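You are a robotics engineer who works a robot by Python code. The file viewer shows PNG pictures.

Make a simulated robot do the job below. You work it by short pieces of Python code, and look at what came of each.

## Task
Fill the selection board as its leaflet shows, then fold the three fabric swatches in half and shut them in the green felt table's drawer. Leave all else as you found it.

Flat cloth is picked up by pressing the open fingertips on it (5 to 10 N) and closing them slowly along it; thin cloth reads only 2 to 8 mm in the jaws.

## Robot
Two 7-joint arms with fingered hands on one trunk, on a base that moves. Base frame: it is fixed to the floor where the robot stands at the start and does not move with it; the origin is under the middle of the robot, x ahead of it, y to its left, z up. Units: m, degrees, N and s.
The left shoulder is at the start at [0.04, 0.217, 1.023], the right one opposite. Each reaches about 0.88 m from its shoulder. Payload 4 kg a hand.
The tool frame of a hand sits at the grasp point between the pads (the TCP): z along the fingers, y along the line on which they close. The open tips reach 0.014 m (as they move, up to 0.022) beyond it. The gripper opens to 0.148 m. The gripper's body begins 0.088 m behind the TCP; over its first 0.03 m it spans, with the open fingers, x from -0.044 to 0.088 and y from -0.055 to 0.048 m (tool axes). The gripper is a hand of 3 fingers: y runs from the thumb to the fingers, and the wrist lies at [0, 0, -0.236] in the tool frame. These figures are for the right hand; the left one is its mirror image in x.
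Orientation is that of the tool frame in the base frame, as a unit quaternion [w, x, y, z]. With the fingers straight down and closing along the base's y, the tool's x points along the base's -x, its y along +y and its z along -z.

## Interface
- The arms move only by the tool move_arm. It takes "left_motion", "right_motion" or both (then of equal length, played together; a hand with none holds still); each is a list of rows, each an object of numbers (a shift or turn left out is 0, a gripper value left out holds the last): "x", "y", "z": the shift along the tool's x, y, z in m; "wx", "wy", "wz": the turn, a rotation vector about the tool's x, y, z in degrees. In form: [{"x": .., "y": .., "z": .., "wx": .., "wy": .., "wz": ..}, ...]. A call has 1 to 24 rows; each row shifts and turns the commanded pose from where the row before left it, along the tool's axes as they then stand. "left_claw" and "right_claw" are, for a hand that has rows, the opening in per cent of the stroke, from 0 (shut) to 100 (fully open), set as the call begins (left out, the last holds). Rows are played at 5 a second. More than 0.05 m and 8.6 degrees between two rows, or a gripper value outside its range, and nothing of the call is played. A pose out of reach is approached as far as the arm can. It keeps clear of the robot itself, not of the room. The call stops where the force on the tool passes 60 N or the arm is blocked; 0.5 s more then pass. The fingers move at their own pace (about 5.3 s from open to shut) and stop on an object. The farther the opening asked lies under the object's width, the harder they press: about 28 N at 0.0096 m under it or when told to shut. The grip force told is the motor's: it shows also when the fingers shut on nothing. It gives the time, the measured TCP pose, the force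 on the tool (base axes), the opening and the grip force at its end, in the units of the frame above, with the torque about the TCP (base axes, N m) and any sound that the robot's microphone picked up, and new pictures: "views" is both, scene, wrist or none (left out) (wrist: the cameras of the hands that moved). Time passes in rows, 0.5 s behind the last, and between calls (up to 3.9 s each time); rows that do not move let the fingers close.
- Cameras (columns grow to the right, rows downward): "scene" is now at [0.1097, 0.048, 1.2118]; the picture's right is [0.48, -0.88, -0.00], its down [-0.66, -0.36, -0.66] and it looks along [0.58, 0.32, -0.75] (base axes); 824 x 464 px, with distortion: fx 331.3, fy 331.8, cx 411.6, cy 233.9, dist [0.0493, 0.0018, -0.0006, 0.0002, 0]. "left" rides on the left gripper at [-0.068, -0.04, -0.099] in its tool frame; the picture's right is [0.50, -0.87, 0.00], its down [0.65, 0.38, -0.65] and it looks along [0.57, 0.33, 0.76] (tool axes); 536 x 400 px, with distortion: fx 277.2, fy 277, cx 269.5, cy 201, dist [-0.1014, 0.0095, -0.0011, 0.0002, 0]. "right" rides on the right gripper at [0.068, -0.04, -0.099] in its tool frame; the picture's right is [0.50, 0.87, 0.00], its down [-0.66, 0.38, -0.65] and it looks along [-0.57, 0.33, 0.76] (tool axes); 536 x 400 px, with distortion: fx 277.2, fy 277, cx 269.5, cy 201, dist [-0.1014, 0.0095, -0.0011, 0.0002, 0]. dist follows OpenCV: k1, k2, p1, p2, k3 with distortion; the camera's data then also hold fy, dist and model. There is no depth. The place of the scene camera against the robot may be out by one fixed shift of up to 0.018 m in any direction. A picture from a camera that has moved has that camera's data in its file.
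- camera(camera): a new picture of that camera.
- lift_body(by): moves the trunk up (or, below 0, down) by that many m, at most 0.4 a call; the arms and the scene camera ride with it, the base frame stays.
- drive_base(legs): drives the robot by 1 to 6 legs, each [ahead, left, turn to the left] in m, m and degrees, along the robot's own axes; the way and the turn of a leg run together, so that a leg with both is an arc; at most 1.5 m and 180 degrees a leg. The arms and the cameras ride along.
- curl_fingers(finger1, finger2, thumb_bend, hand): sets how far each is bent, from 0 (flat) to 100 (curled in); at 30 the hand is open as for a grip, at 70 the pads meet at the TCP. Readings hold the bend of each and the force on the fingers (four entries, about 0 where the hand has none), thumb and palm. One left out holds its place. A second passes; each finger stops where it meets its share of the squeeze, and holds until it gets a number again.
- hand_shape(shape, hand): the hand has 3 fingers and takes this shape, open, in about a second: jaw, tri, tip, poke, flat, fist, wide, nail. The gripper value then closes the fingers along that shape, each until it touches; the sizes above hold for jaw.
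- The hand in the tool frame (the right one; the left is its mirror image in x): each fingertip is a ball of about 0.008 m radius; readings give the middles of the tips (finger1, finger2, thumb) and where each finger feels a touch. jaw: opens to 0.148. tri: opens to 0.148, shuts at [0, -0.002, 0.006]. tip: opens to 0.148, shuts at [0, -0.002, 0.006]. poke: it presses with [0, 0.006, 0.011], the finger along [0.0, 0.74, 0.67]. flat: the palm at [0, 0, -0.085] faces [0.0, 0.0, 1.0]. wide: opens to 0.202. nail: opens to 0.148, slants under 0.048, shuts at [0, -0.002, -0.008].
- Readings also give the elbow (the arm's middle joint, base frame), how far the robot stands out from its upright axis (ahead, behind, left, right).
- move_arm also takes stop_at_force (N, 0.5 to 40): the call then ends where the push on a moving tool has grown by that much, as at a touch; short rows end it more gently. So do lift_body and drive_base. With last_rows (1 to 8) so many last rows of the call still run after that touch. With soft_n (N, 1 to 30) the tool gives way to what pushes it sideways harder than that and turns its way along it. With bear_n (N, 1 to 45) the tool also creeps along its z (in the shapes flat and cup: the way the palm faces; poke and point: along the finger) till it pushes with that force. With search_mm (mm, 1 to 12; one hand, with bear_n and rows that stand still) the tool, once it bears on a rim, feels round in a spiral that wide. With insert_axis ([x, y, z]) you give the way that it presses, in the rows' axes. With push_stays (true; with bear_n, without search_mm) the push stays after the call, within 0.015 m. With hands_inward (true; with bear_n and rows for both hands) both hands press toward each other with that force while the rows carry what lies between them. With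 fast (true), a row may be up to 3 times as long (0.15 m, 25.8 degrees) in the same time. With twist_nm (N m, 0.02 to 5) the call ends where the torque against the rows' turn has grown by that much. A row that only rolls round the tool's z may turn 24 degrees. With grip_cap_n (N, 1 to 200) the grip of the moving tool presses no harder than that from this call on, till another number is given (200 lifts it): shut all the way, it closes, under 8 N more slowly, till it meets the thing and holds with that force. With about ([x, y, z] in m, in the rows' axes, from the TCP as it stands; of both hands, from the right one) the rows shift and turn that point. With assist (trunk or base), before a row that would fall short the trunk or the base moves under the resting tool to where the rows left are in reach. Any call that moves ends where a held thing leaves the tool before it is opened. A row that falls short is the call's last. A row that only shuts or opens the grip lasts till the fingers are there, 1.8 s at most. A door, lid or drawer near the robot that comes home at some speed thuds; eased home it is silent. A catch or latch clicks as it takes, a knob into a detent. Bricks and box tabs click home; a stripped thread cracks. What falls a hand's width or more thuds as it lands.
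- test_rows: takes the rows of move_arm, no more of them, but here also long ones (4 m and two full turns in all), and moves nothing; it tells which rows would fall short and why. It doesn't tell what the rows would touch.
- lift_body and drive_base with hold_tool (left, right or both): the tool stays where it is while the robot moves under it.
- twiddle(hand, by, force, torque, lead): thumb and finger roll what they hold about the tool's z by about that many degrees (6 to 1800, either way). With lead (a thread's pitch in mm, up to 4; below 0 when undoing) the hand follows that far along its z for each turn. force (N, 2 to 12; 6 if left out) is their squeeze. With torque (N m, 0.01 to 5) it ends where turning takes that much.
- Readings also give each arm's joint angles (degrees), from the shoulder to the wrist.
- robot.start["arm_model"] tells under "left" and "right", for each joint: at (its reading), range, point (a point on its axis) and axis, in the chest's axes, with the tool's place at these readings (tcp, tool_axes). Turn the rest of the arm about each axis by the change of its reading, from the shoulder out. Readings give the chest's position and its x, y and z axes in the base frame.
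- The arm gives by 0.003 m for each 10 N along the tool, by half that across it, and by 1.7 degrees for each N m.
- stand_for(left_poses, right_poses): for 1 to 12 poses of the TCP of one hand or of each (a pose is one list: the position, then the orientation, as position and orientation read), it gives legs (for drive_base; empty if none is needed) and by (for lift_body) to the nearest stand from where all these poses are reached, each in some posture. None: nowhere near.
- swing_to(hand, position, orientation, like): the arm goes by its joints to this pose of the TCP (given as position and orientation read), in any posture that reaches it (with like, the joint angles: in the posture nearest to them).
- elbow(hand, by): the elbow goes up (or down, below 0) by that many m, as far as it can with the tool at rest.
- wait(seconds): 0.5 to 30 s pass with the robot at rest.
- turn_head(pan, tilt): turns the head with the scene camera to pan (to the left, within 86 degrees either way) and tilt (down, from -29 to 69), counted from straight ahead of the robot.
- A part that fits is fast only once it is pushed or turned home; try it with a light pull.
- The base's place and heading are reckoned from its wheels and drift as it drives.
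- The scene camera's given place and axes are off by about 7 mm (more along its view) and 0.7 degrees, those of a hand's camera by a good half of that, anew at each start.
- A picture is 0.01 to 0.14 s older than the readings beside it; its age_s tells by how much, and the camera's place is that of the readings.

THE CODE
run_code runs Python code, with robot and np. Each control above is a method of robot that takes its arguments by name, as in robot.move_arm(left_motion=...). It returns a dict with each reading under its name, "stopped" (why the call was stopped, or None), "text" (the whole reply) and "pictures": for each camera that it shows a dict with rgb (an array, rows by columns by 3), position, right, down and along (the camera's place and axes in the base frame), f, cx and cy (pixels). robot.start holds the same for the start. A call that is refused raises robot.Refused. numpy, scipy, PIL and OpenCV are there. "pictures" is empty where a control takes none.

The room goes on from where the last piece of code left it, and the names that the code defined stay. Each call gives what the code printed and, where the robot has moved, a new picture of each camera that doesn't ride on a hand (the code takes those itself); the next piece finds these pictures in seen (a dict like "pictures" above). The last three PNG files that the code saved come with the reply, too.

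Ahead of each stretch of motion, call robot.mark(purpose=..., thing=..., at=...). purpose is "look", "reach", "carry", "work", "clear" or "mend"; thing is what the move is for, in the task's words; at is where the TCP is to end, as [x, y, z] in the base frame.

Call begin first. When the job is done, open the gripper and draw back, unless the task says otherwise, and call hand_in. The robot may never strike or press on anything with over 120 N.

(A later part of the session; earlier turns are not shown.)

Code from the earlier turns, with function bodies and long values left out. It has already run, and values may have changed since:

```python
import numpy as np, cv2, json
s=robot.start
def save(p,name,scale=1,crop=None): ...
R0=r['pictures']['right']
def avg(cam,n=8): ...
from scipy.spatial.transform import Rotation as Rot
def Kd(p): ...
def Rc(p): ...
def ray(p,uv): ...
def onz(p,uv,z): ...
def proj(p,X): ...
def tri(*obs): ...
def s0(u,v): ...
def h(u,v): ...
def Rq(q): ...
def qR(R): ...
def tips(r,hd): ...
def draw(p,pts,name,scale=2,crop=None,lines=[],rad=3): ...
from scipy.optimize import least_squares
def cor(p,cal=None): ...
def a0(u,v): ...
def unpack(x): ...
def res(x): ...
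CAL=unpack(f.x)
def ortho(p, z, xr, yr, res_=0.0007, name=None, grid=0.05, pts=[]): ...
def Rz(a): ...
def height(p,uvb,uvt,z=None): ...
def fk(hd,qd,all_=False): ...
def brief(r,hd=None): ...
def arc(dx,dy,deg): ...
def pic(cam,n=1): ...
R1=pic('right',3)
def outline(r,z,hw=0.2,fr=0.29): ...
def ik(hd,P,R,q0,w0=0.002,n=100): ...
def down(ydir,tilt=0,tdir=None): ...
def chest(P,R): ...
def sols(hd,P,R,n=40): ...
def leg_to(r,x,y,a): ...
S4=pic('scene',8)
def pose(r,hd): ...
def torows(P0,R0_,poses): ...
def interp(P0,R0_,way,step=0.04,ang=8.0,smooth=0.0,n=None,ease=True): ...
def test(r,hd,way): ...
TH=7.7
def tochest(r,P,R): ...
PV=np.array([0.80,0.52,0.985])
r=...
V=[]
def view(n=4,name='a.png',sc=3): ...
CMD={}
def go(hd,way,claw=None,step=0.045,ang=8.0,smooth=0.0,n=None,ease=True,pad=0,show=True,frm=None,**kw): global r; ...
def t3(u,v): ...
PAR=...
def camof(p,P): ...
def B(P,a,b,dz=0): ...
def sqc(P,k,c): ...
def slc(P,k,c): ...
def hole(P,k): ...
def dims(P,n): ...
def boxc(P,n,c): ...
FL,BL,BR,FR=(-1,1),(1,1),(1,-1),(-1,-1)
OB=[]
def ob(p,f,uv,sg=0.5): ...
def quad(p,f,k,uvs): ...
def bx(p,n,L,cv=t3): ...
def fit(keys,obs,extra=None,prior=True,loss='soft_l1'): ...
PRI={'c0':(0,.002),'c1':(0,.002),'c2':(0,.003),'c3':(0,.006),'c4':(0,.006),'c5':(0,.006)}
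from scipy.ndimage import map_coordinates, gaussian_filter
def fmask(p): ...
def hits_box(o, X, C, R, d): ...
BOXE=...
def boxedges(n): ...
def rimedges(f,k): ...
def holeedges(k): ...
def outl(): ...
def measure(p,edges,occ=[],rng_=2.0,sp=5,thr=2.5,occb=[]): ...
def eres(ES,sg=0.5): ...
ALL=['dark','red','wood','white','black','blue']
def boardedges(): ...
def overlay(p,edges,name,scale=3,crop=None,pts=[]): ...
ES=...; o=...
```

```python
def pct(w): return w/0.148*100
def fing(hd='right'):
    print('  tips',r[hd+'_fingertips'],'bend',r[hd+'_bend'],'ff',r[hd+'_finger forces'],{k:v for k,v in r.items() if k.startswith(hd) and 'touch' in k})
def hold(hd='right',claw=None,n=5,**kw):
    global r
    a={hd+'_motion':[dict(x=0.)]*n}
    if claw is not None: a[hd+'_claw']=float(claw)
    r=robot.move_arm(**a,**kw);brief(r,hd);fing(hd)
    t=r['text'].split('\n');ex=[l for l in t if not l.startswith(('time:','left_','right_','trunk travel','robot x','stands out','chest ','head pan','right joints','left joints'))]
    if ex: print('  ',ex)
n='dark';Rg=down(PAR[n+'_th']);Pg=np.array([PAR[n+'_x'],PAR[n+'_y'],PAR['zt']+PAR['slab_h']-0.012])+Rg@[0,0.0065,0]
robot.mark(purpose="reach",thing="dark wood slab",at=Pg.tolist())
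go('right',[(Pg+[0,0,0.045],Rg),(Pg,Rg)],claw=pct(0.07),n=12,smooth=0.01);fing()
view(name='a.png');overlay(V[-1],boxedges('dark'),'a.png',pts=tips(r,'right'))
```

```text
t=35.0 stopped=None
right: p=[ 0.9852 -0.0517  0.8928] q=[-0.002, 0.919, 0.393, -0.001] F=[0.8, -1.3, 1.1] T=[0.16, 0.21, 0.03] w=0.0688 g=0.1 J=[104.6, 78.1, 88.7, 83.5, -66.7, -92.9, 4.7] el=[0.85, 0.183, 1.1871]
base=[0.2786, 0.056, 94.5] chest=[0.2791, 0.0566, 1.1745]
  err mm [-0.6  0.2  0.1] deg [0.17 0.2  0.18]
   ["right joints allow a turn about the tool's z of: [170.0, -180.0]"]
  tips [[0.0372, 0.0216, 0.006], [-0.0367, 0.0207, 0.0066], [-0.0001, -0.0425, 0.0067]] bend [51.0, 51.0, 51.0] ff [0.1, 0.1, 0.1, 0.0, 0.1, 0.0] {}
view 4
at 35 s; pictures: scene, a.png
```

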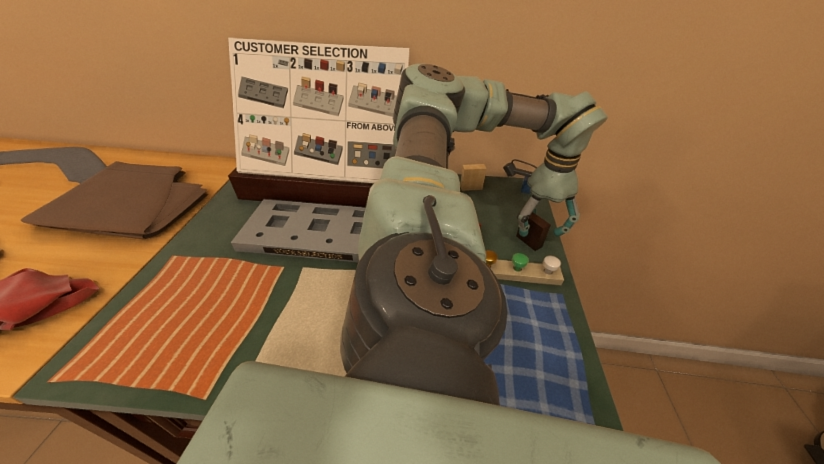

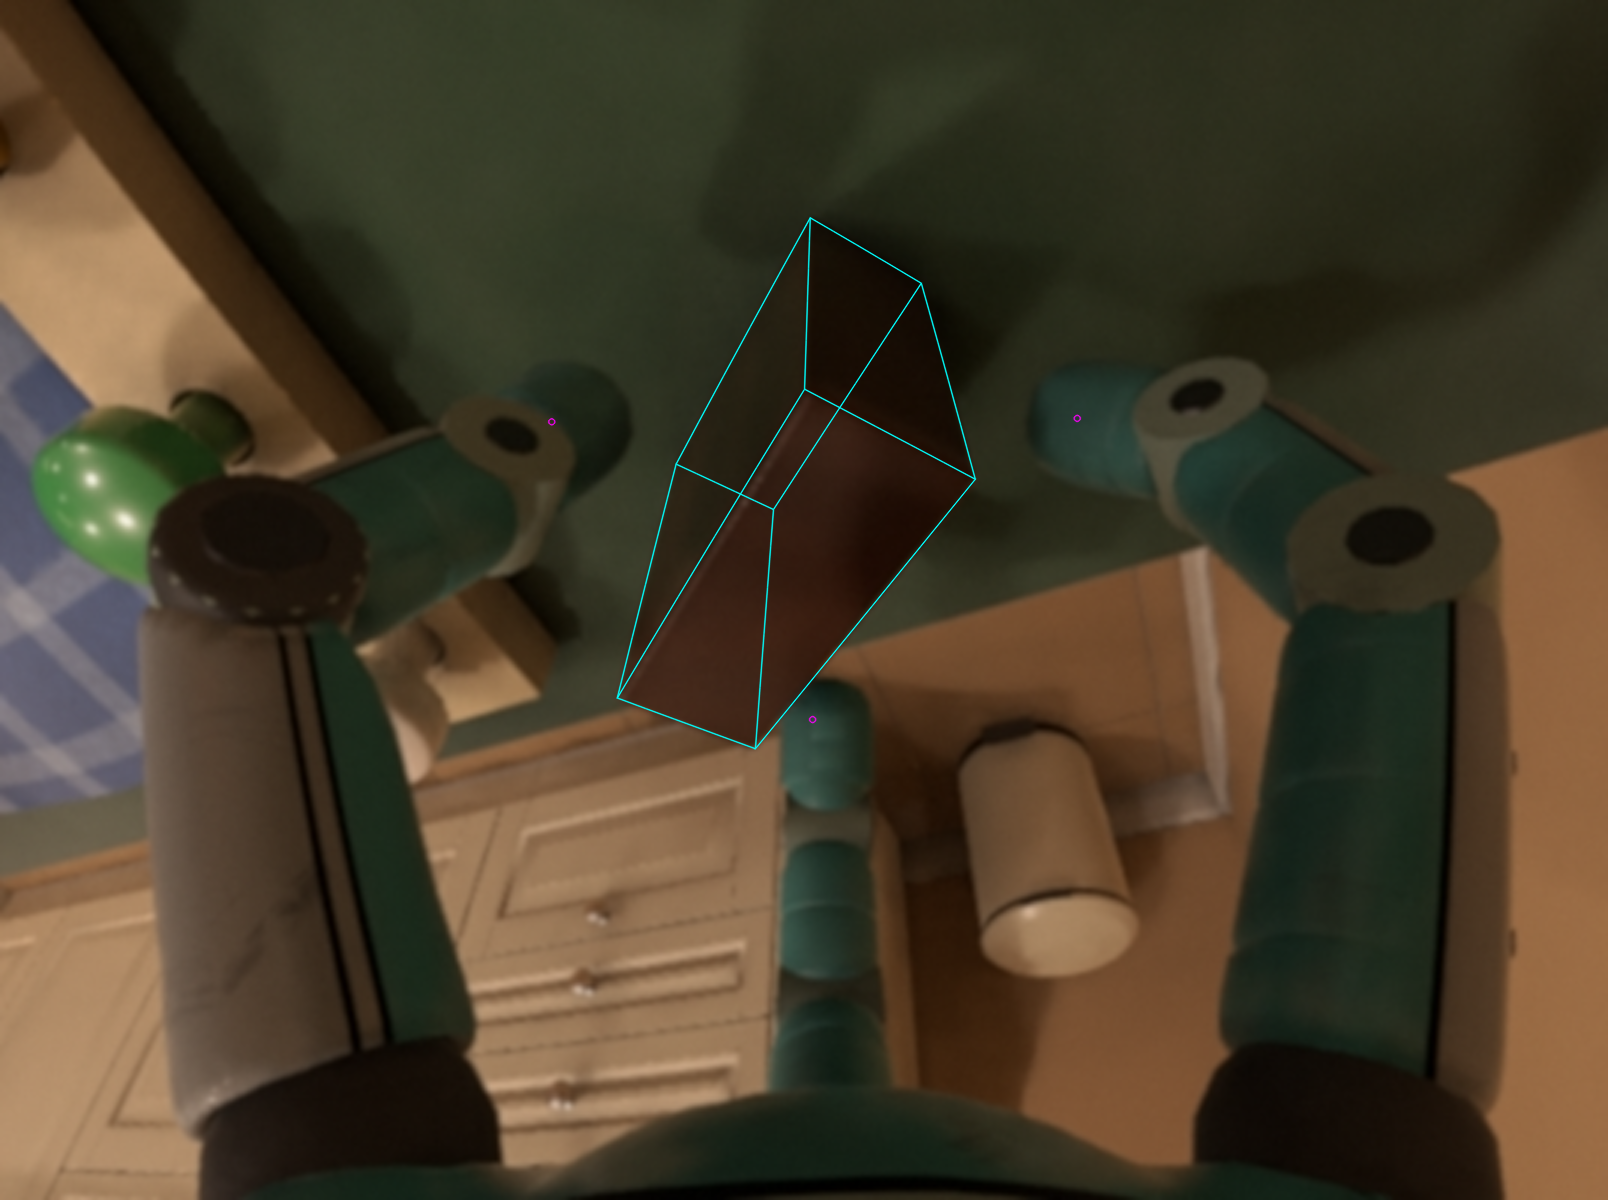

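```python
V[4]['mask']=[[(130,470),(420,400),(540,350),(645,400),(600,520),(370,660),(490,1030),(520,1150),(765,1070),(775,690),(830,670),(885,710),(900,1075),(1180,1150),(1210,1000),(1280,620),(1150,520),(1020,450),(1040,350),(1260,345),(1510,490),(1520,1200),(130,1200)]]
TP=tips(V[4]['r'],'right');TP0=np.mean([ (tips(v['r'],'right')-pose(v['r'],'right')[0])@pose(v['r'],'right')[1] for v in V[:4]],0)
def tipw(v,t): P,R=pose(v['r'],'right');return P+R@np.array(t)
rr=0.0425;T4=[[rr*.866,rr*.5,.0064],[-rr*.866,rr*.5,.0064],[0,-rr,.0064]];rr=0.082;T0=[[rr*.866,rr*.5,.006],[-rr*.866,rr*.5,.006],[0,-rr,.006]]
FT=[(V[4],lambda P:tipw(V[4],T4[1]),np.array(t3(826,722)),np.array([.15,1.5])),(V[3],lambda P:tipw(V[3],T0[1]),np.array(t3(826,836)),np.array([.15,1.5])),
    (V[4],lambda P:tipw(V[4],T4[0]),np.array(t3(1085,418)),np.array([1.5,1.5])),(V[4],lambda P:tipw(V[4],T4[2]),np.array(t3(572,420)),np.array([1.5,1.5])),
    (V[3],lambda P:tipw(V[3],T0[0]),np.array(t3(1362,297)),np.array([2,2])),(V[3],lambda P:tipw(V[3],T0[2]),np.array(t3(301,301)),np.array([2,2]))]
ES0=ES;ES=ES0+measure(V[4],boxedges('dark'),ALL,rng_=3,thr=1.5)
KEYS=[k for k in PAR if (k[0]!='s' or not k[1].isdigit()) and 'blue' not in k and k!='bf'];PAR['bf']=-0.0815
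o=fit(KEYS,FT,eres(ES),loss='soft_l1');print(o.fun[:12])
def intool(n,r_=None):
    P,R=pose(r_ or r,'right');C=np.array([PAR[n+'_x'],PAR[n+'_y'],PAR['zt']+dims(PAR,n)[2]])
    y=np.degrees(np.arctan2(R[1,1],R[0,1]));return R.T@(C-P),PAR[n+'_th']-y
print(intool('dark'))
overlay(V[4],boxedges('dark'),'a.png',pts=tips(r,'right'))
g=V[4]['rgb'].astype(float);save((255*(g/255)**0.55).astype(np.uint8),'b.png',6,(170,50,400,280))
```

```text
cost 145.8 n 995
c0=-0.0022(0.0001), c1=0.0011(0.0004), c2=-0.0003(0.0007), c3=-0.0005(0.0005), c4=-0.0099(0.0007), c5=0.0027(0.0007), zt=0.8385(0.0007), bx=0.8815(0.0003), by=0.4380(0.0004), bth=7.5879(0.0481), bh=0.0268(0.0003), sp=0.0998(0.0001), sq=0.0417(0.0001), sa=0.0519(0.0001), sl=0.0618(0.0002), st=0.0257(0.0001), ha=-0.0499(0.0001), hp=0.0799(0.0001), hr=0.0075(0.0001), bb=0.0789(0.0003), bw=0.1699(0.0001), slab_t=0.0235(0.0001), slab_w=0.0587(0.0001), slab_h=0.0687(0.0002), cube_a=0.0401(0.0001), cube_h=0.0384(0.0002), dark_x=0.9792(0.0001), dark_y=-0.0454(0.0005), dark_th=-43.7062(0.0941), red_x=0.9377(0.0001), red_y=0.1014(0.0005), red_th=-35.4809(0.2265), wood_x=1.1667(0.0006), wood_y=0.1120(0.0009), wood_th=18.4986(0.4240), white_x=0.9892(0.0002), white_y=0.1952(0.0005), white_th=-11.5707(0.2142), black_x=1.0836(0.0003), black_y=0.2039(0.0006), black_th=-28.5337(0.4032)
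[ 0.0834 -0.8001 -0.2498  0.0089 -0.1991  0.3593 -0.1697  0.5919  0.196  -0.6262 -0.7179 -0.2577]
(array([ 0.0004, -0.0087, -0.0144]), np.float64(-0.013056546276700942))
at 35 s; pictures: a.png, b.png
```

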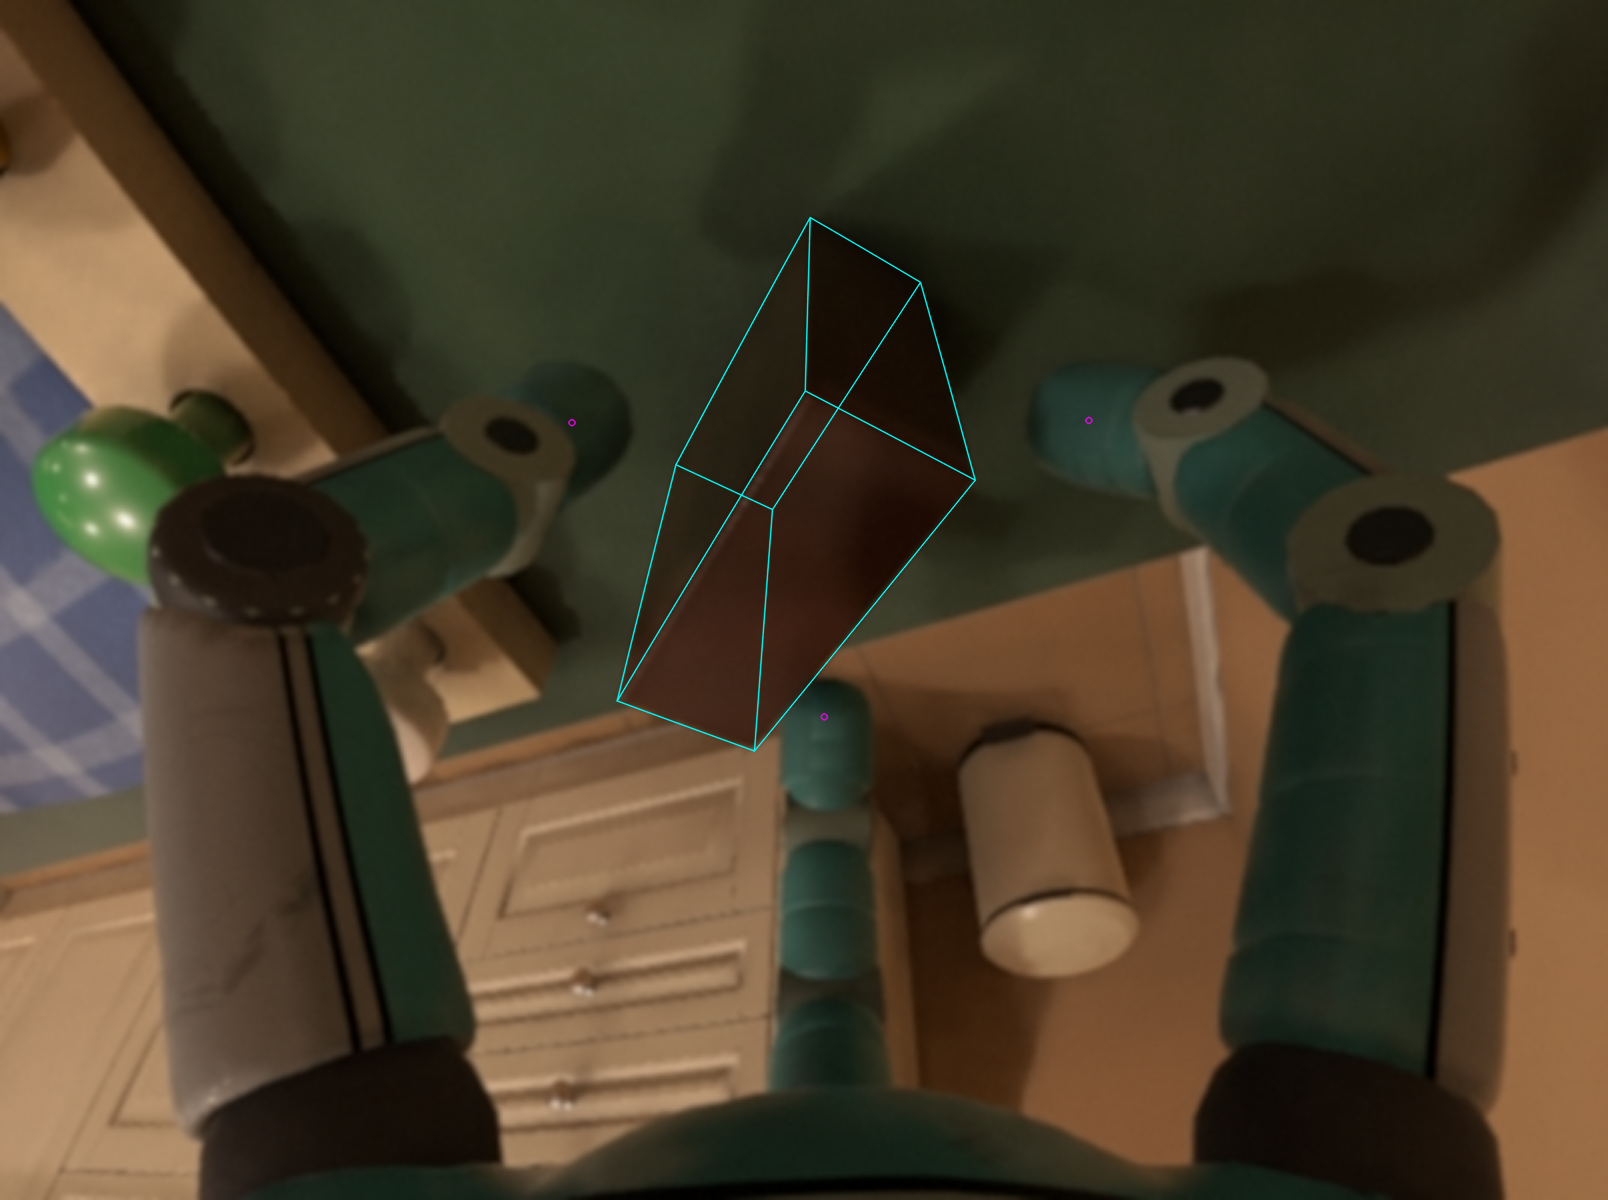

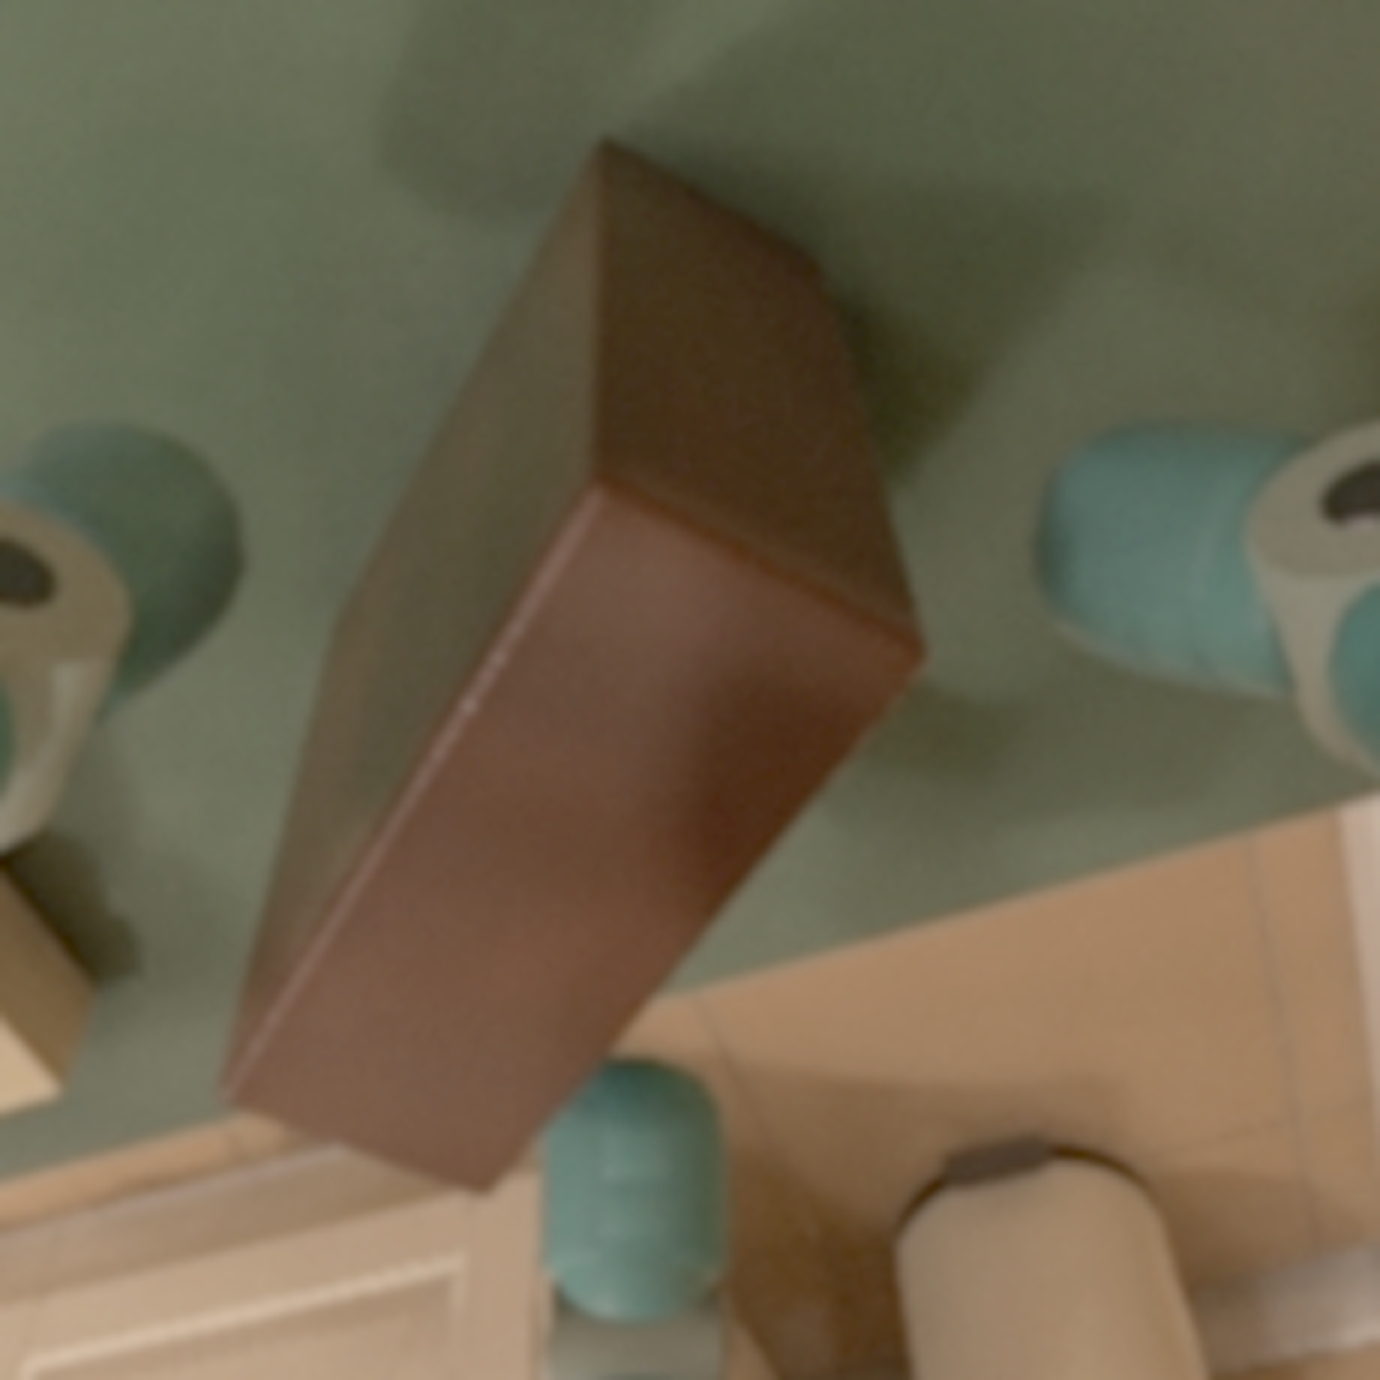

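```python
Pg=np.array([PAR[n+'_x'],PAR[n+'_y'],0.893])+Rg@[0,0.0065,0]
robot.mark(purpose="reach",thing="dark wood slab",at=Pg.tolist())
go('right',[(Pg,Rg)],claw=pct(0.026),n=1,pad=9,grip_cap_n=14);fing()
print(r['text'])
view(name='a.png');overlay(V[-1],boxedges('dark'),'a.png',pts=tips(r,'right'))
```

```text
t=37.4 stopped=None
right: p=[ 0.9838 -0.0502  0.8933] q=[0.004, 0.919, 0.393, 0.002] F=[1.2, -1.4, 0.6] T=[0.17, 0.27, 0.03] w=0.0285 g=7.2 J=[104.4, 77.4, 88.9, 85.0, -66.5, -92.0, 3.6] el=[0.849, 0.188, 1.188]
base=[0.2786, 0.056, 94.5] chest=[0.2792, 0.0567, 1.1745]
  err mm [-0.1 -0.3  0.3] deg [-0.33 -0.39  0.18]
   ["right joints allow a turn about the tool's z of: [170.0, -180.0]"]
  tips [[0.0089, 0.0105, 0.0024], [-0.0085, 0.0106, 0.0018], [0.0006, -0.0231, 0.006]] bend [69.0, 69.0, 61.0] ff [4.2, 4.2, 0.1, 0.0, 8.4, 0.0] {'right_touch': [[0.0094, 0.0049, 0.0025], [-0.0088, 0.0045, 0.0034], [-0.0003, -0.0193, 0.0061]]}
time: 37.4
left_position: [-0.1816, 0.4686, 1.0919]
left_orientation: [0.001, 0.734, -0.679, 0.003]
left_contact_force: [-1.0, -0.1, -0.9]
left_mean force: [-0.93, -0.15, -0.92]
left_torque: [0.0, -0.17, 0.0]
left_width: 0.1478
left_grip_force: 0.0
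left_shape: jaw
left_bend: [30.0, 30.0, 30.0]
left_finger forces: [0.0, 0.0, 0.1, 0.0, 0.0, 0.1]
left_fingertips: [[-0.0711, 0.0402, 0.0063], [0.0712, 0.0413, 0.0057], [0.0002, -0.082, 0.0069]]
left_joint angles: [107.5, 65.6, -85.6, 94.8, -135.5, 141.4, -113.9]
left_elbow: [-0.273, 0.221, 1.231]
right_position: [0.9838, -0.0502, 0.8933]
right_orientation: [0.004, 0.919, 0.393, 0.002]
right_contact_force: [1.2, -1.4, 0.6]
right_mean force: [1.16, -1.44, 0.61]
right_torque: [0.17, 0.27, 0.03]
right_width: 0.0285
right_grip_force: 7.2
right_shape: jaw
right_bend: [69.0, 69.0, 61.0]
right_finger forces: [4.2, 4.2, 0.1, 0.0, 8.4, 0.0]
right_fingertips: [[0.0089, 0.0105, 0.0024], [-0.0085, 0.0106, 0.0018], [0.0006, -0.0231, 0.006]]
right_touch: [[0.0094, 0.0049, 0.0025], [-0.0088, 0.0045, 0.0034], [-0.0003, -0.0193, 0.0061]]
right_joint angles: [104.4, 77.4, 88.9, 85.0, -66.5, -92.0, 3.6]
right_elbow: [0.849, 0.188, 1.188]
right joints allow a turn about the tool's z of: [170.0, -180.0]
trunk travel left (down, up): [-0.346, 0.16]
robot x, y, heading: [0.2786, 0.056, 94.5]
stands out: [0.54, 0.28, 0.6, 0.76]
chest position: [0.2792, 0.0567, 1.1745]
chest axes: [[-0.0777, 0.997, -0.002], [-0.997, -0.0777, 0.0009], [0.0007, 0.0021, 1.0]]
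head pan, tilt: [-80.1, 42.0]
view 5
at 37 s; pictures: scene, a.png
```

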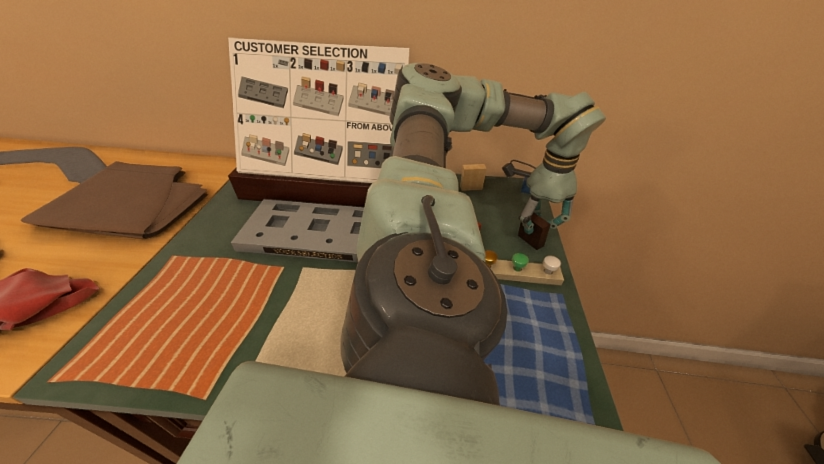

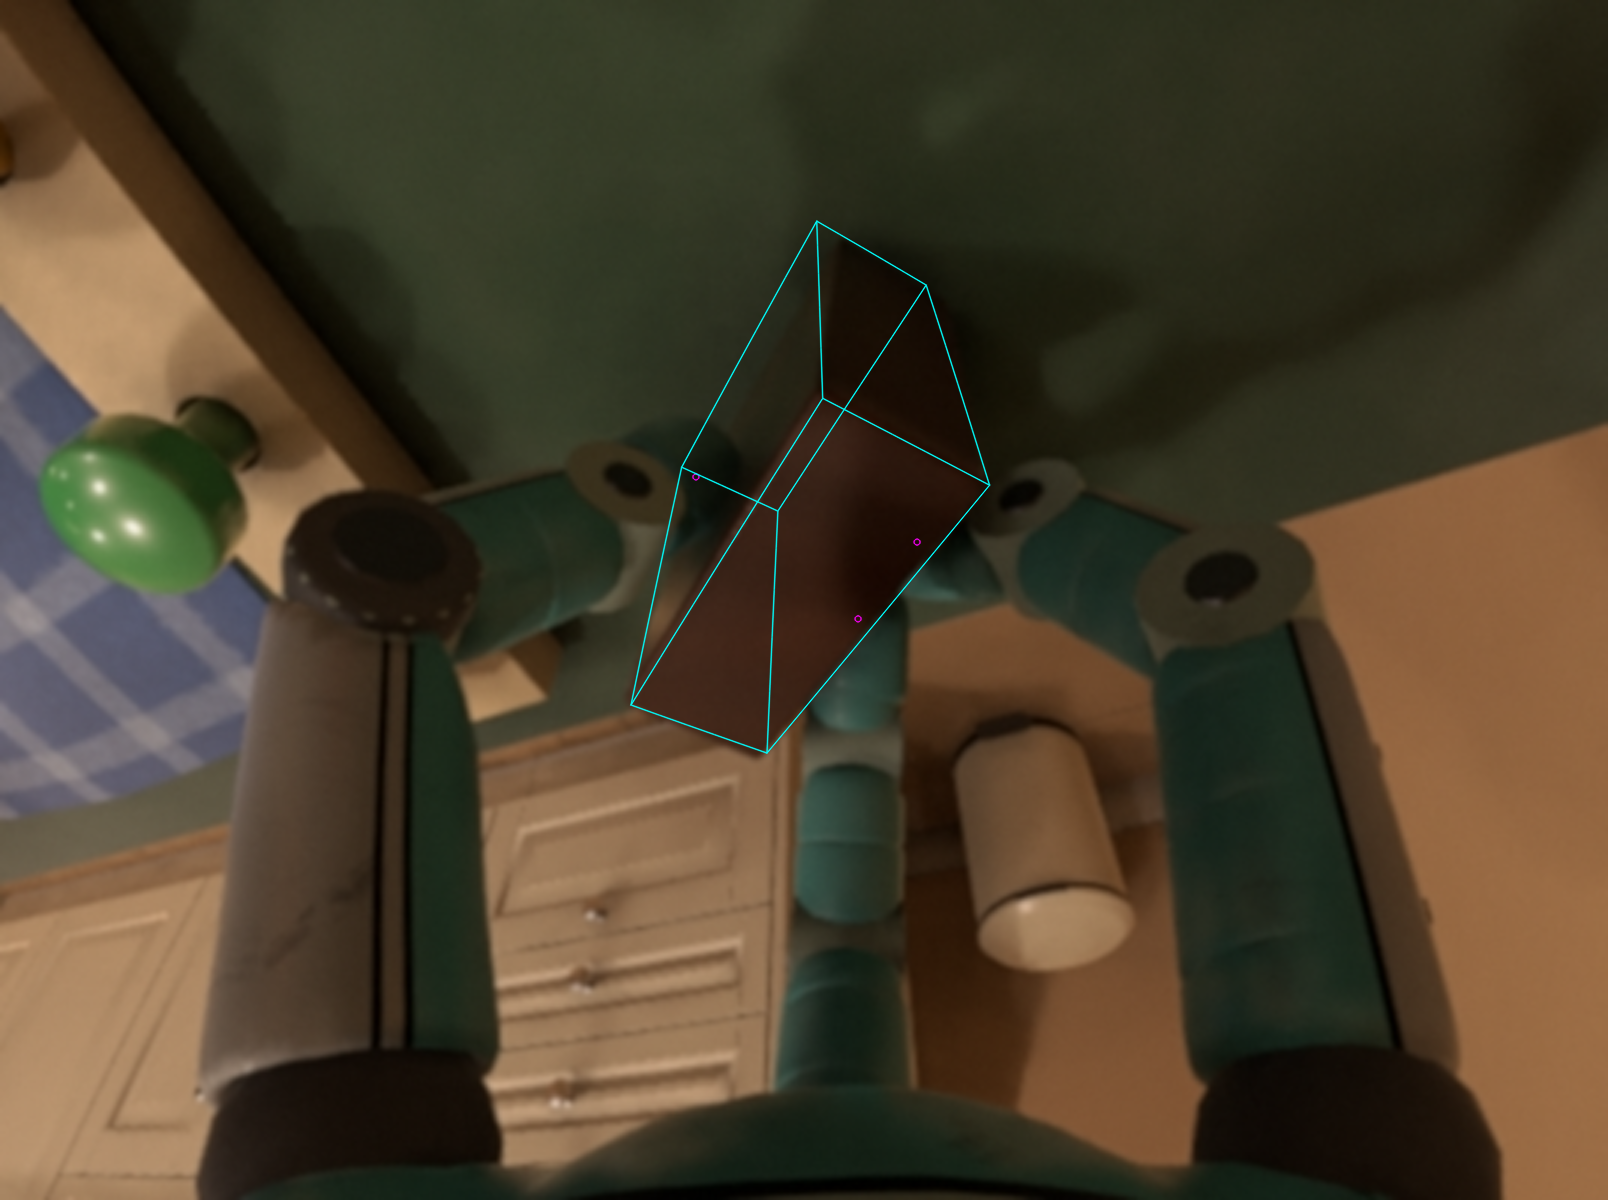

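```python
def slotc(k,dz=0): return B(PAR,PAR['sa'],k*PAR['sp'],dz)
Rp=down(PAR['bth'])
Ph=slotc(-1,0.018+0.0545)+Rp@[0,0.0065,0]
robot.mark(purpose="carry",thing="dark wood slab",at=(Ph-[0,0,0.036]).tolist())
go('right',[(Pg+[0,0,0.09],Rg),([Ph[0]-.005,Ph[1]-0.06,0.985],Rp),(Ph+[0,0,0.02],Rp),(Ph,Rp)],step=0.04,smooth=0.025);fing()
view(8,name='a.png');g=V[-1]['rgb'].astype(float);save((255*(g/255)**0.6).astype(np.uint8),'b.png',6,(170,30,400,280))
```

```text
t=40.8 stopped=None
right: p=[0.9542 0.3471 0.9392] q=[-0.004, 0.661, 0.75, 0.002] F=[0.5, -1.4, 0.1] T=[0.16, 0.18, 0.04] w=0.0291 g=8.8 J=[92.1, 32.1, 91.0, 85.2, -57.1, -107.3, 4.2] el=[0.687, 0.421, 1.185]
base=[0.2786, 0.056, 94.5] chest=[0.2785, 0.0585, 1.1743]
  err mm [1.6 0.4 1.4] deg [ 0.47  0.19 -0.37]
   ["right joints allow a turn about the tool's z of: [170.0, -220.0]"]
  tips [[0.0106, 0.0107, 0.0031], [-0.0105, 0.0109, 0.0031], [0.0004, -0.0249, 0.0059]] bend [68.0, 68.0, 61.0] ff [2.9, 2.9, 0.1, 0.1, 5.9, 0.1] {'right_touch': [[0.0106, 0.0059, 0.0023], [-0.0102, 0.0055, 0.0038], [-0.0004, -0.0181, 0.0058]]}
view 6
at 41 s; pictures: scene, a.png, b.png
```

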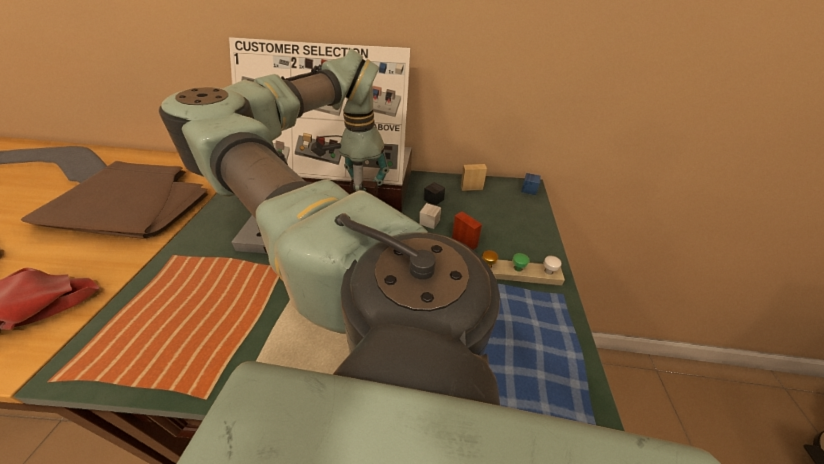

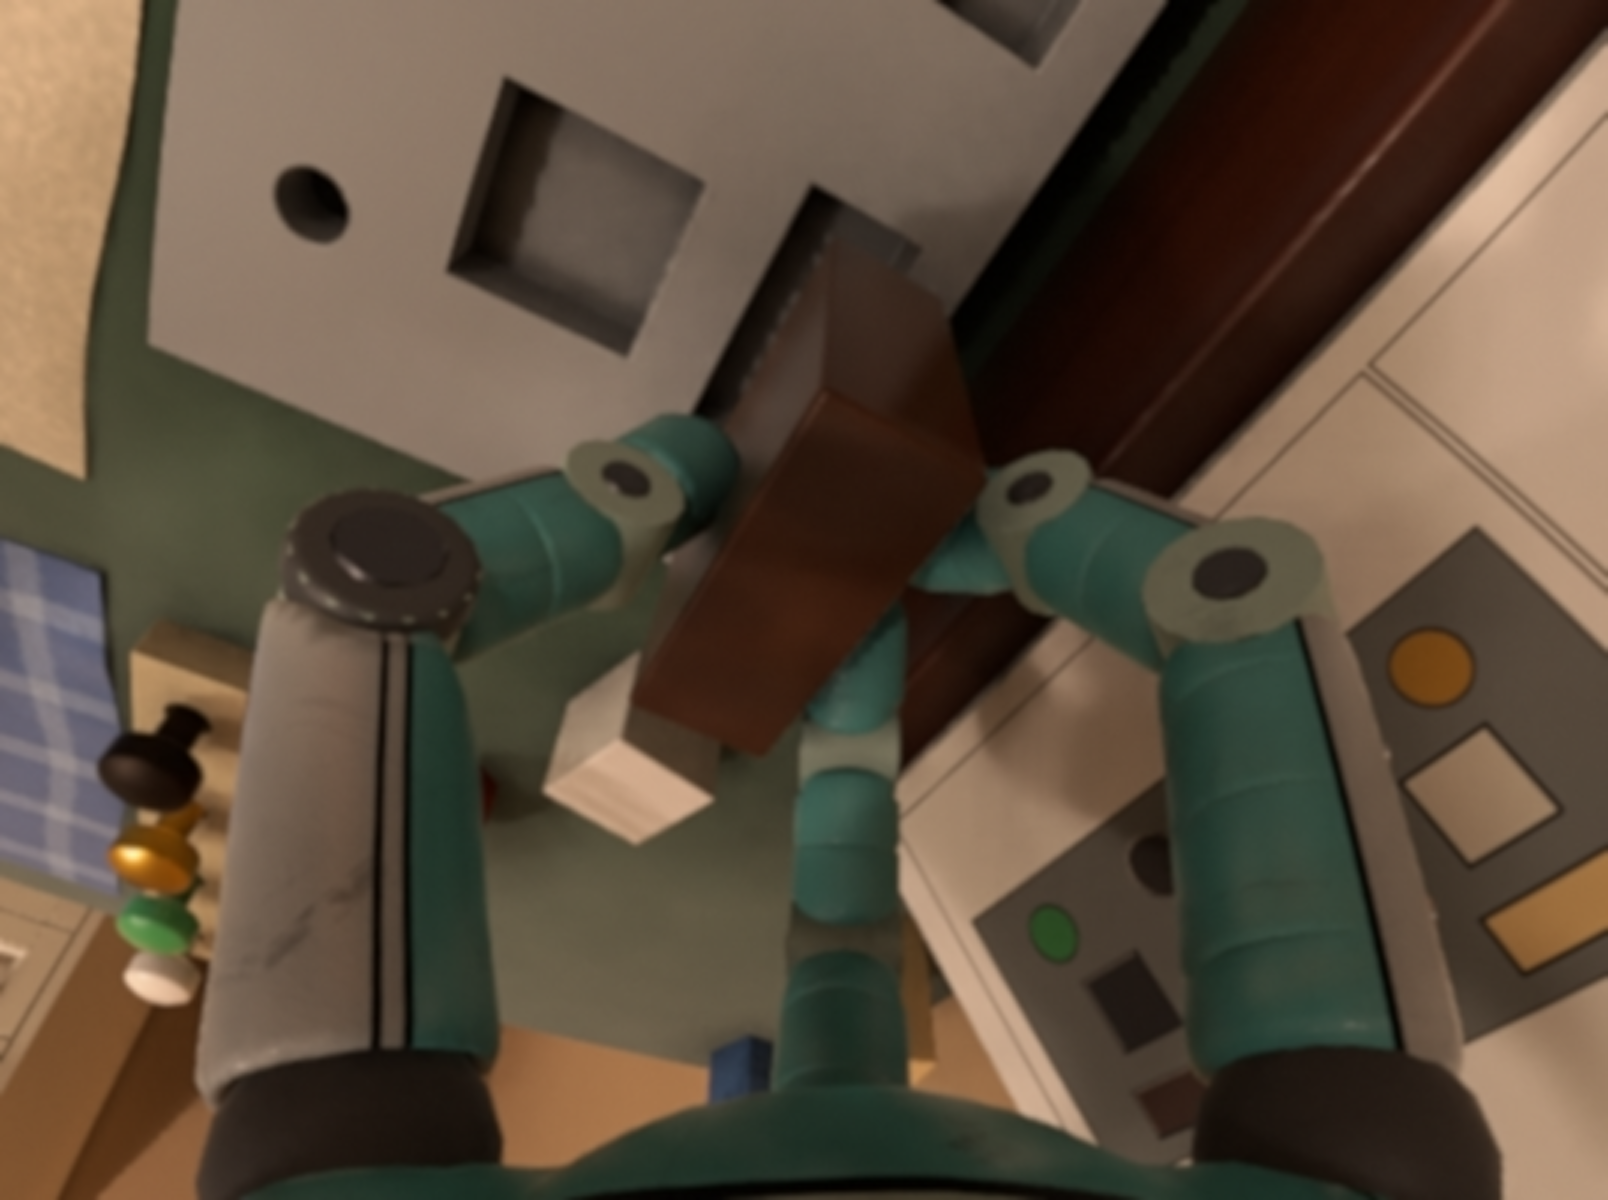

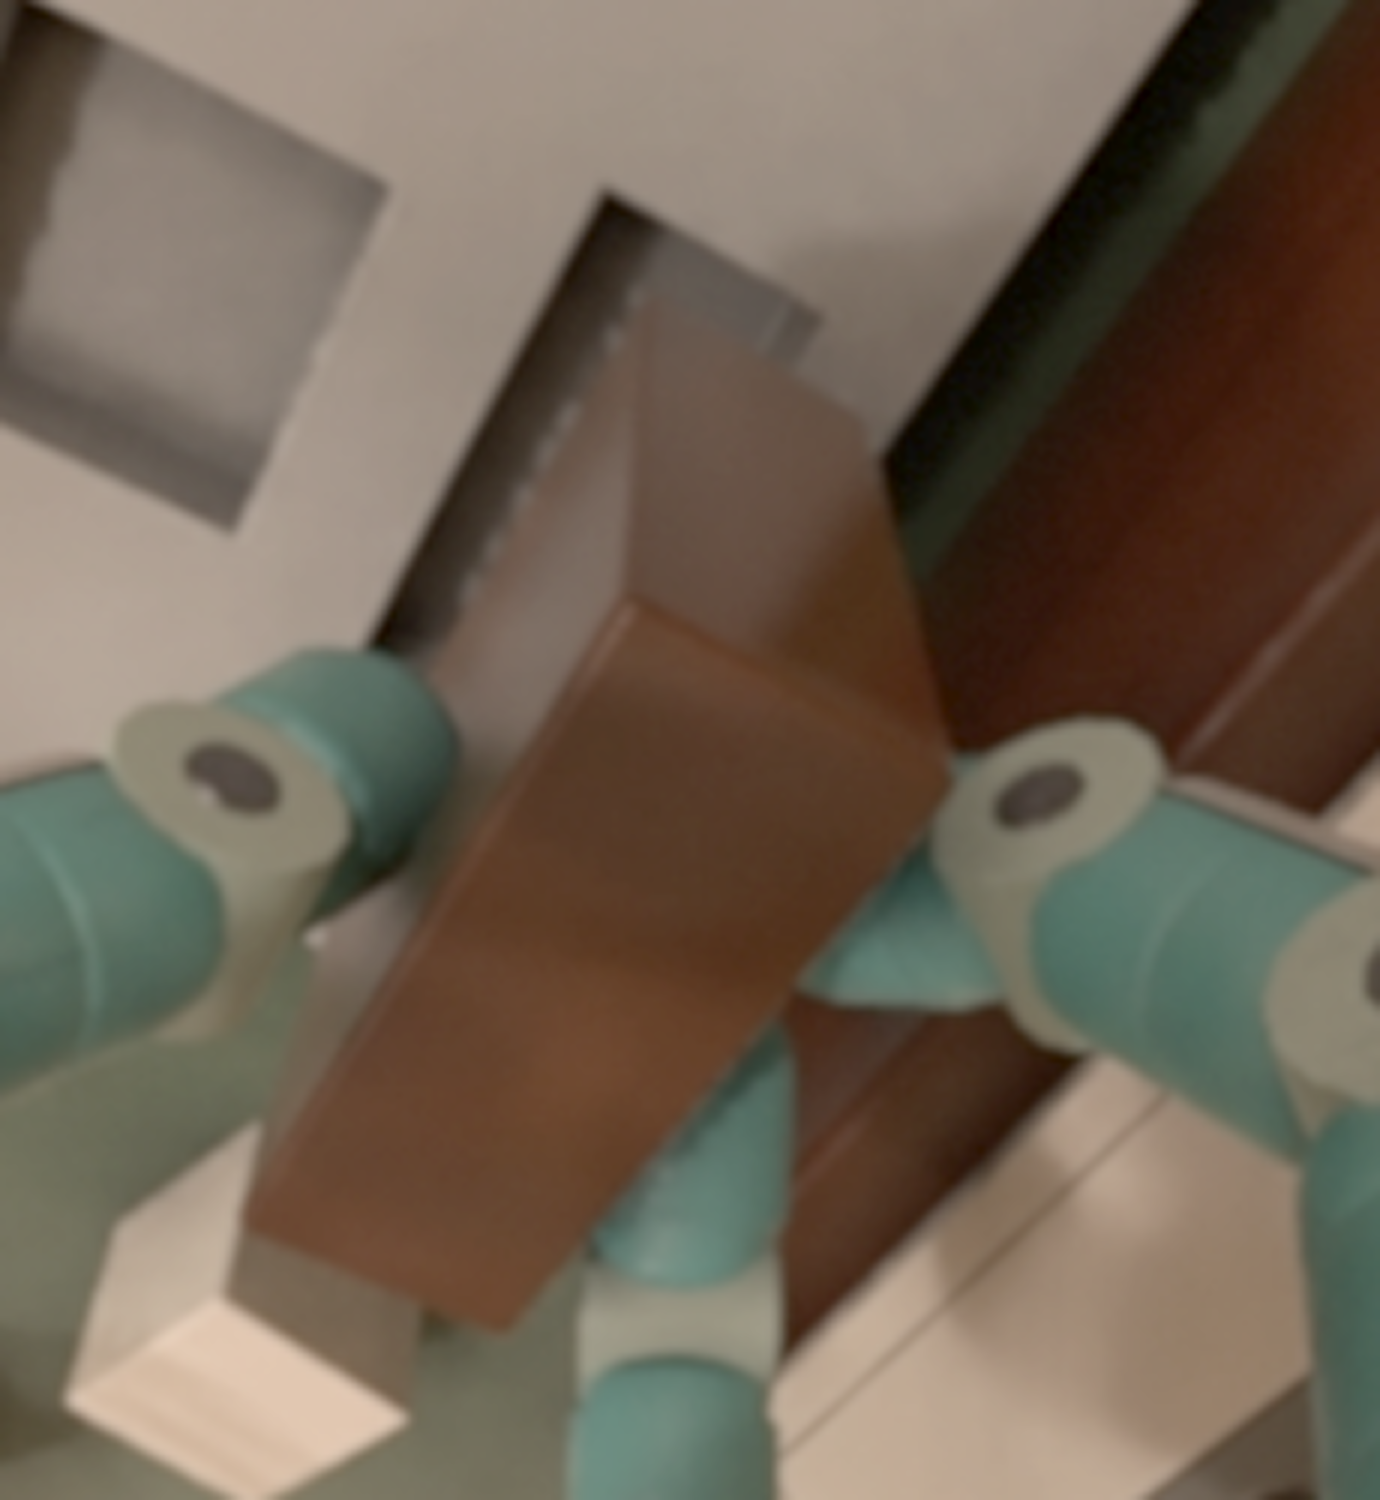

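```python
# mount of the hand camera as told (so that a picture also tells the tool's pose)
def mount(p,r_,hd):
    P,R=pose(r_,hd);return R.T@(np.array(p['position'])-P),R.T@Rc(p)
for v in V: m=mount(v,v['r'],'right');print(m[0],np.degrees(Rot.from_matrix(m[1]@mount(R0,s,'right')[1].T).as_rotvec()).round(2))
print(mount(R0,s,'right'),mount(R1,{'right_position':[0.1377,0.4732,1.0155],'right_orientation':[0.0,0.711,-0.703,0.001]},'right'))
rw=robot.wait(seconds=0.5);brief(rw,'right');p=pic('right',1);print(mount(p,rw,'right'),p['position'],V[-1]['position'])
```

```text
[ 0.0681 -0.0389 -0.0987] [-0.07 -0.    0.07]
[ 0.0683 -0.0388 -0.0988] [-0.08  0.05  0.02]
[ 0.0686 -0.0388 -0.0988] [0.01 0.03 0.01]
[ 0.0688 -0.0388 -0.0987] [ 0.03 -0.02  0.03]
[ 0.0688 -0.0389 -0.0988] [-0.06  0.09  0.02]
[ 0.0685 -0.0388 -0.0988] [-0.    0.12  0.02]
[ 0.068  -0.039  -0.0988] [-0.1   0.04  0.01]
(array([ 0.0676, -0.0399, -0.0989]), array([[ 0.4991, -0.6554, -0.5668],
       [ 0.8665,  0.3777,  0.3264],
       [ 0.0002, -0.6541,  0.7564]])) (array([ 0.0691, -0.0404, -0.0988]), array([[ 0.4977, -0.656 , -0.5674],
       [ 0.8673,  0.3768,  0.3252],
       [ 0.0004, -0.654 ,  0.7565]]))
t=41.3 stopped=None
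right: p=[0.9542 0.347  0.9393] q=[-0.004, 0.661, 0.751, 0.002] F=[1.3, -1.1, 0.2] T=[0.11, 0.31, 0.04] w=0.0281 g=8.6 J=[92.1, 32.0, 91.0, 85.3, -57.1, -107.4, 4.1] el=[0.687, 0.421, 1.185]
base=[0.2786, 0.056, 94.5] chest=[0.2785, 0.0586, 1.1743]
(array([ 0.0681, -0.039 , -0.0987]), array([[ 0.498 , -0.6564, -0.5666],
       [ 0.8672,  0.3755,  0.3271],
       [-0.0019, -0.6543,  0.7563]])) [0.9072 0.4088 1.0387] [0.9073 0.4088 1.0387]
at 41 s; pictures: scene
```

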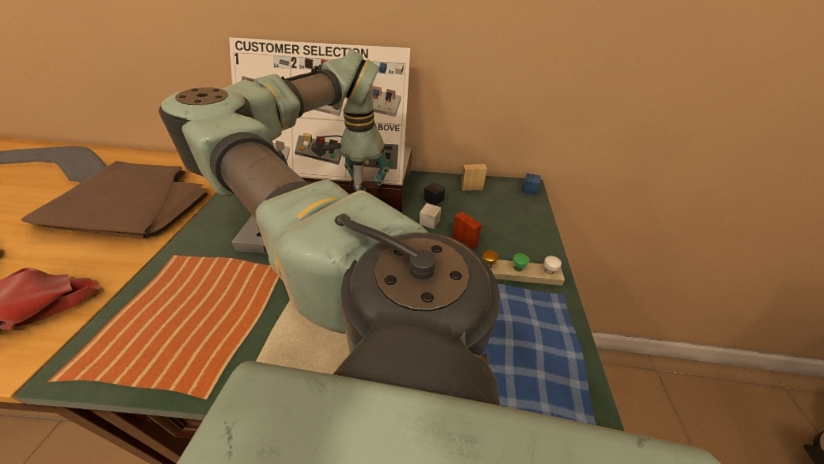

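```python
tg=[([0.87,0.37,0.975],down(-8)),([0.92,0.17,0.975],down(-25)),([0.972,-0.036,0.965],down(-39)),(np.array([0.9852,-0.0517,0.8928])-[-.0006,.0002,.0001],Rg),(Pg,Rg),(Ph,Rp)]
cP,cR=PV.copy(),down(TH)
for i,(tP,tR) in enumerate(tg):
    mP,mR=pose(V[i]['r'],'right')
    cP,cR=cP+cR@mR.T@(np.array(tP)-mP),cR@mR.T@tR
    mP,mR=pose(V[i+1]['r'],'right')
    print(((mP-cP)*1000).round(1),np.degrees(Rot.from_matrix(mR@cR.T).as_rotvec()).round(2))
CMD['right']=(cP,cR)
# held piece: pose in the tool frame = centre of its top (hx,hy,hz) and a rotation vector
def heldT(P): return np.array([P['hx'],P['hy'],P['hz']]),Rot.from_rotvec(np.radians([P['h0th'],P['h1th'],P['h2th']])).as_matrix()@HB
def heldc(P,v,n,c):
    d=dims(P,n);t,Rh=heldT(P);Pt,Rt=pose(v['r'],'right')
    return Pt+Rt@(t+Rh@[c[0]*d[0]/2,c[1]*d[1]/2,(c[2]-1)*d[2]])
def heldedges(v,n): return [(lambda P,c=c:heldc(P,v,n,c),lambda P,d=d:heldc(P,v,n,d)) for c,d in BOXE]
def heldbox(v,n):
    d=dims(PAR,n);t,Rh=heldT(PAR);Pt,Rt=pose(v['r'],'right');return (Pt+Rt@(t+Rh@[0,0,-d[2]]),Rt@Rh,d)
def setheld(n,r_,sx=.0015,sy=.003,sz=.001):
    global HB
    P,R=pose(r_,'right');HB=R.T@Rz(PAR[n+'_th']);t=intool(n,r_)[0]
    PAR.update(hx=t[0],hy=t[1],hz=t[2],h0th=0,h1th=0,h2th=0)
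    PRI.update(hx=(t[0],sx),hy=(t[1],sy),hz=(t[2],sz),h0th=(0,5),h1th=(0,3),h2th=(0,3));print('held',t)
HK=['hx','hy','hz','h0th','h1th','h2th']
setheld('dark',V[5]['r'])
def b6(u,v,x0=170,y0=30): return ((u+.5)/6-.5+x0,(v+.5)/6-.5+y0)
v=V[6]
O6=[(v,lambda P,c=c:heldc(P,v,'dark',c),np.array(b6(*uv)),1.) for c,uv in [((-1,1,1),(633,597)),((1,1,1),(955,772)),((1,-1,1),(503,1335)),((-1,-1,1),(243,1222)),((-1,1,0),(650,290)),((1,1,0),(862,420))]]
o=fit(HK,O6);print(o.fun)
MC=[[(200,1200),(260,590),(290,490),(560,440),(690,400),(750,450),(720,530),(640,620),(470,670),(510,1060),(520,1150),(765,1070),(790,740),(830,680),(910,580),(980,470),(1060,440),(1330,530),(1480,1080),(1500,1200)]]
v['mask']=MC
E6=measure(v,heldedges(v,'dark'),occb=[heldbox(v,'dark')],thr=1.5)
o=fit(HK,O6,eres(E6))
old=dict(PAR)
EB=measure(v,boardedges(),occb=[heldbox(v,'dark')],rng_=3)
o=fit(['bx','by','bth'],[],eres(EB));print([round(PAR[k]-old[k],4) for k in('bx','by','bth')],np.std(o.fun))
overlay(v,boardedges()+heldedges(v,'dark'),'a.png')
```

```text
[ 0.3 -0.3 -0.4] [ 0.16 -0.01 -0.02]
[ 0.1 -0.1  0. ] [ 0.07 -0.07  0.07]
[ 1.  -0.2 -0.2] [-0.14  0.08 -0.11]
[ 0.3 -0.2 -0.1] [0.03 0.28 0.07]
[ 0.1 -0.5  0.2] [-0.3  -0.11  0.25]
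[-0.1 -0.  -0.6] [ 0.17  0.08 -0.12]
held [ 0.0003 -0.0065 -0.014 ]
cost 3.1 n 24
hx=0.0002(0.0004), hy=-0.0068(0.0004), hz=-0.0139(0.0006), h0th=-3.7009(0.4610), h1th=-1.4167(0.4208), h2th=0.2611(0.5762)
[-0.7853 -0.4904  1.0411  1.609   1.2799 -0.4963 -0.549  -0.2924 -0.3732  0.0568 -0.0325  0.2395 -0.0773 -0.1111  0.0663 -0.7402 -0.4722  0.087
 -0.0005 -0.0013  0.0003 -0.074  -0.0283  0.0052]
cost 27.1 n 92
hx=0.0005(0.0001), hy=-0.0075(0.0001), hz=-0.0151(0.0001), h0th=-3.8676(0.1488), h1th=-1.0816(0.1102), h2th=0.1269(0.1211)
cost 7.6 n 95
bx=0.8822(0.0001), by=0.4382(0.0001), bth=7.5676(0.0645)
[np.float64(0.0006), np.float64(0.0002), np.float64(-0.0203)] 0.41486237568104256
at 41 s; pictures: a.png
```

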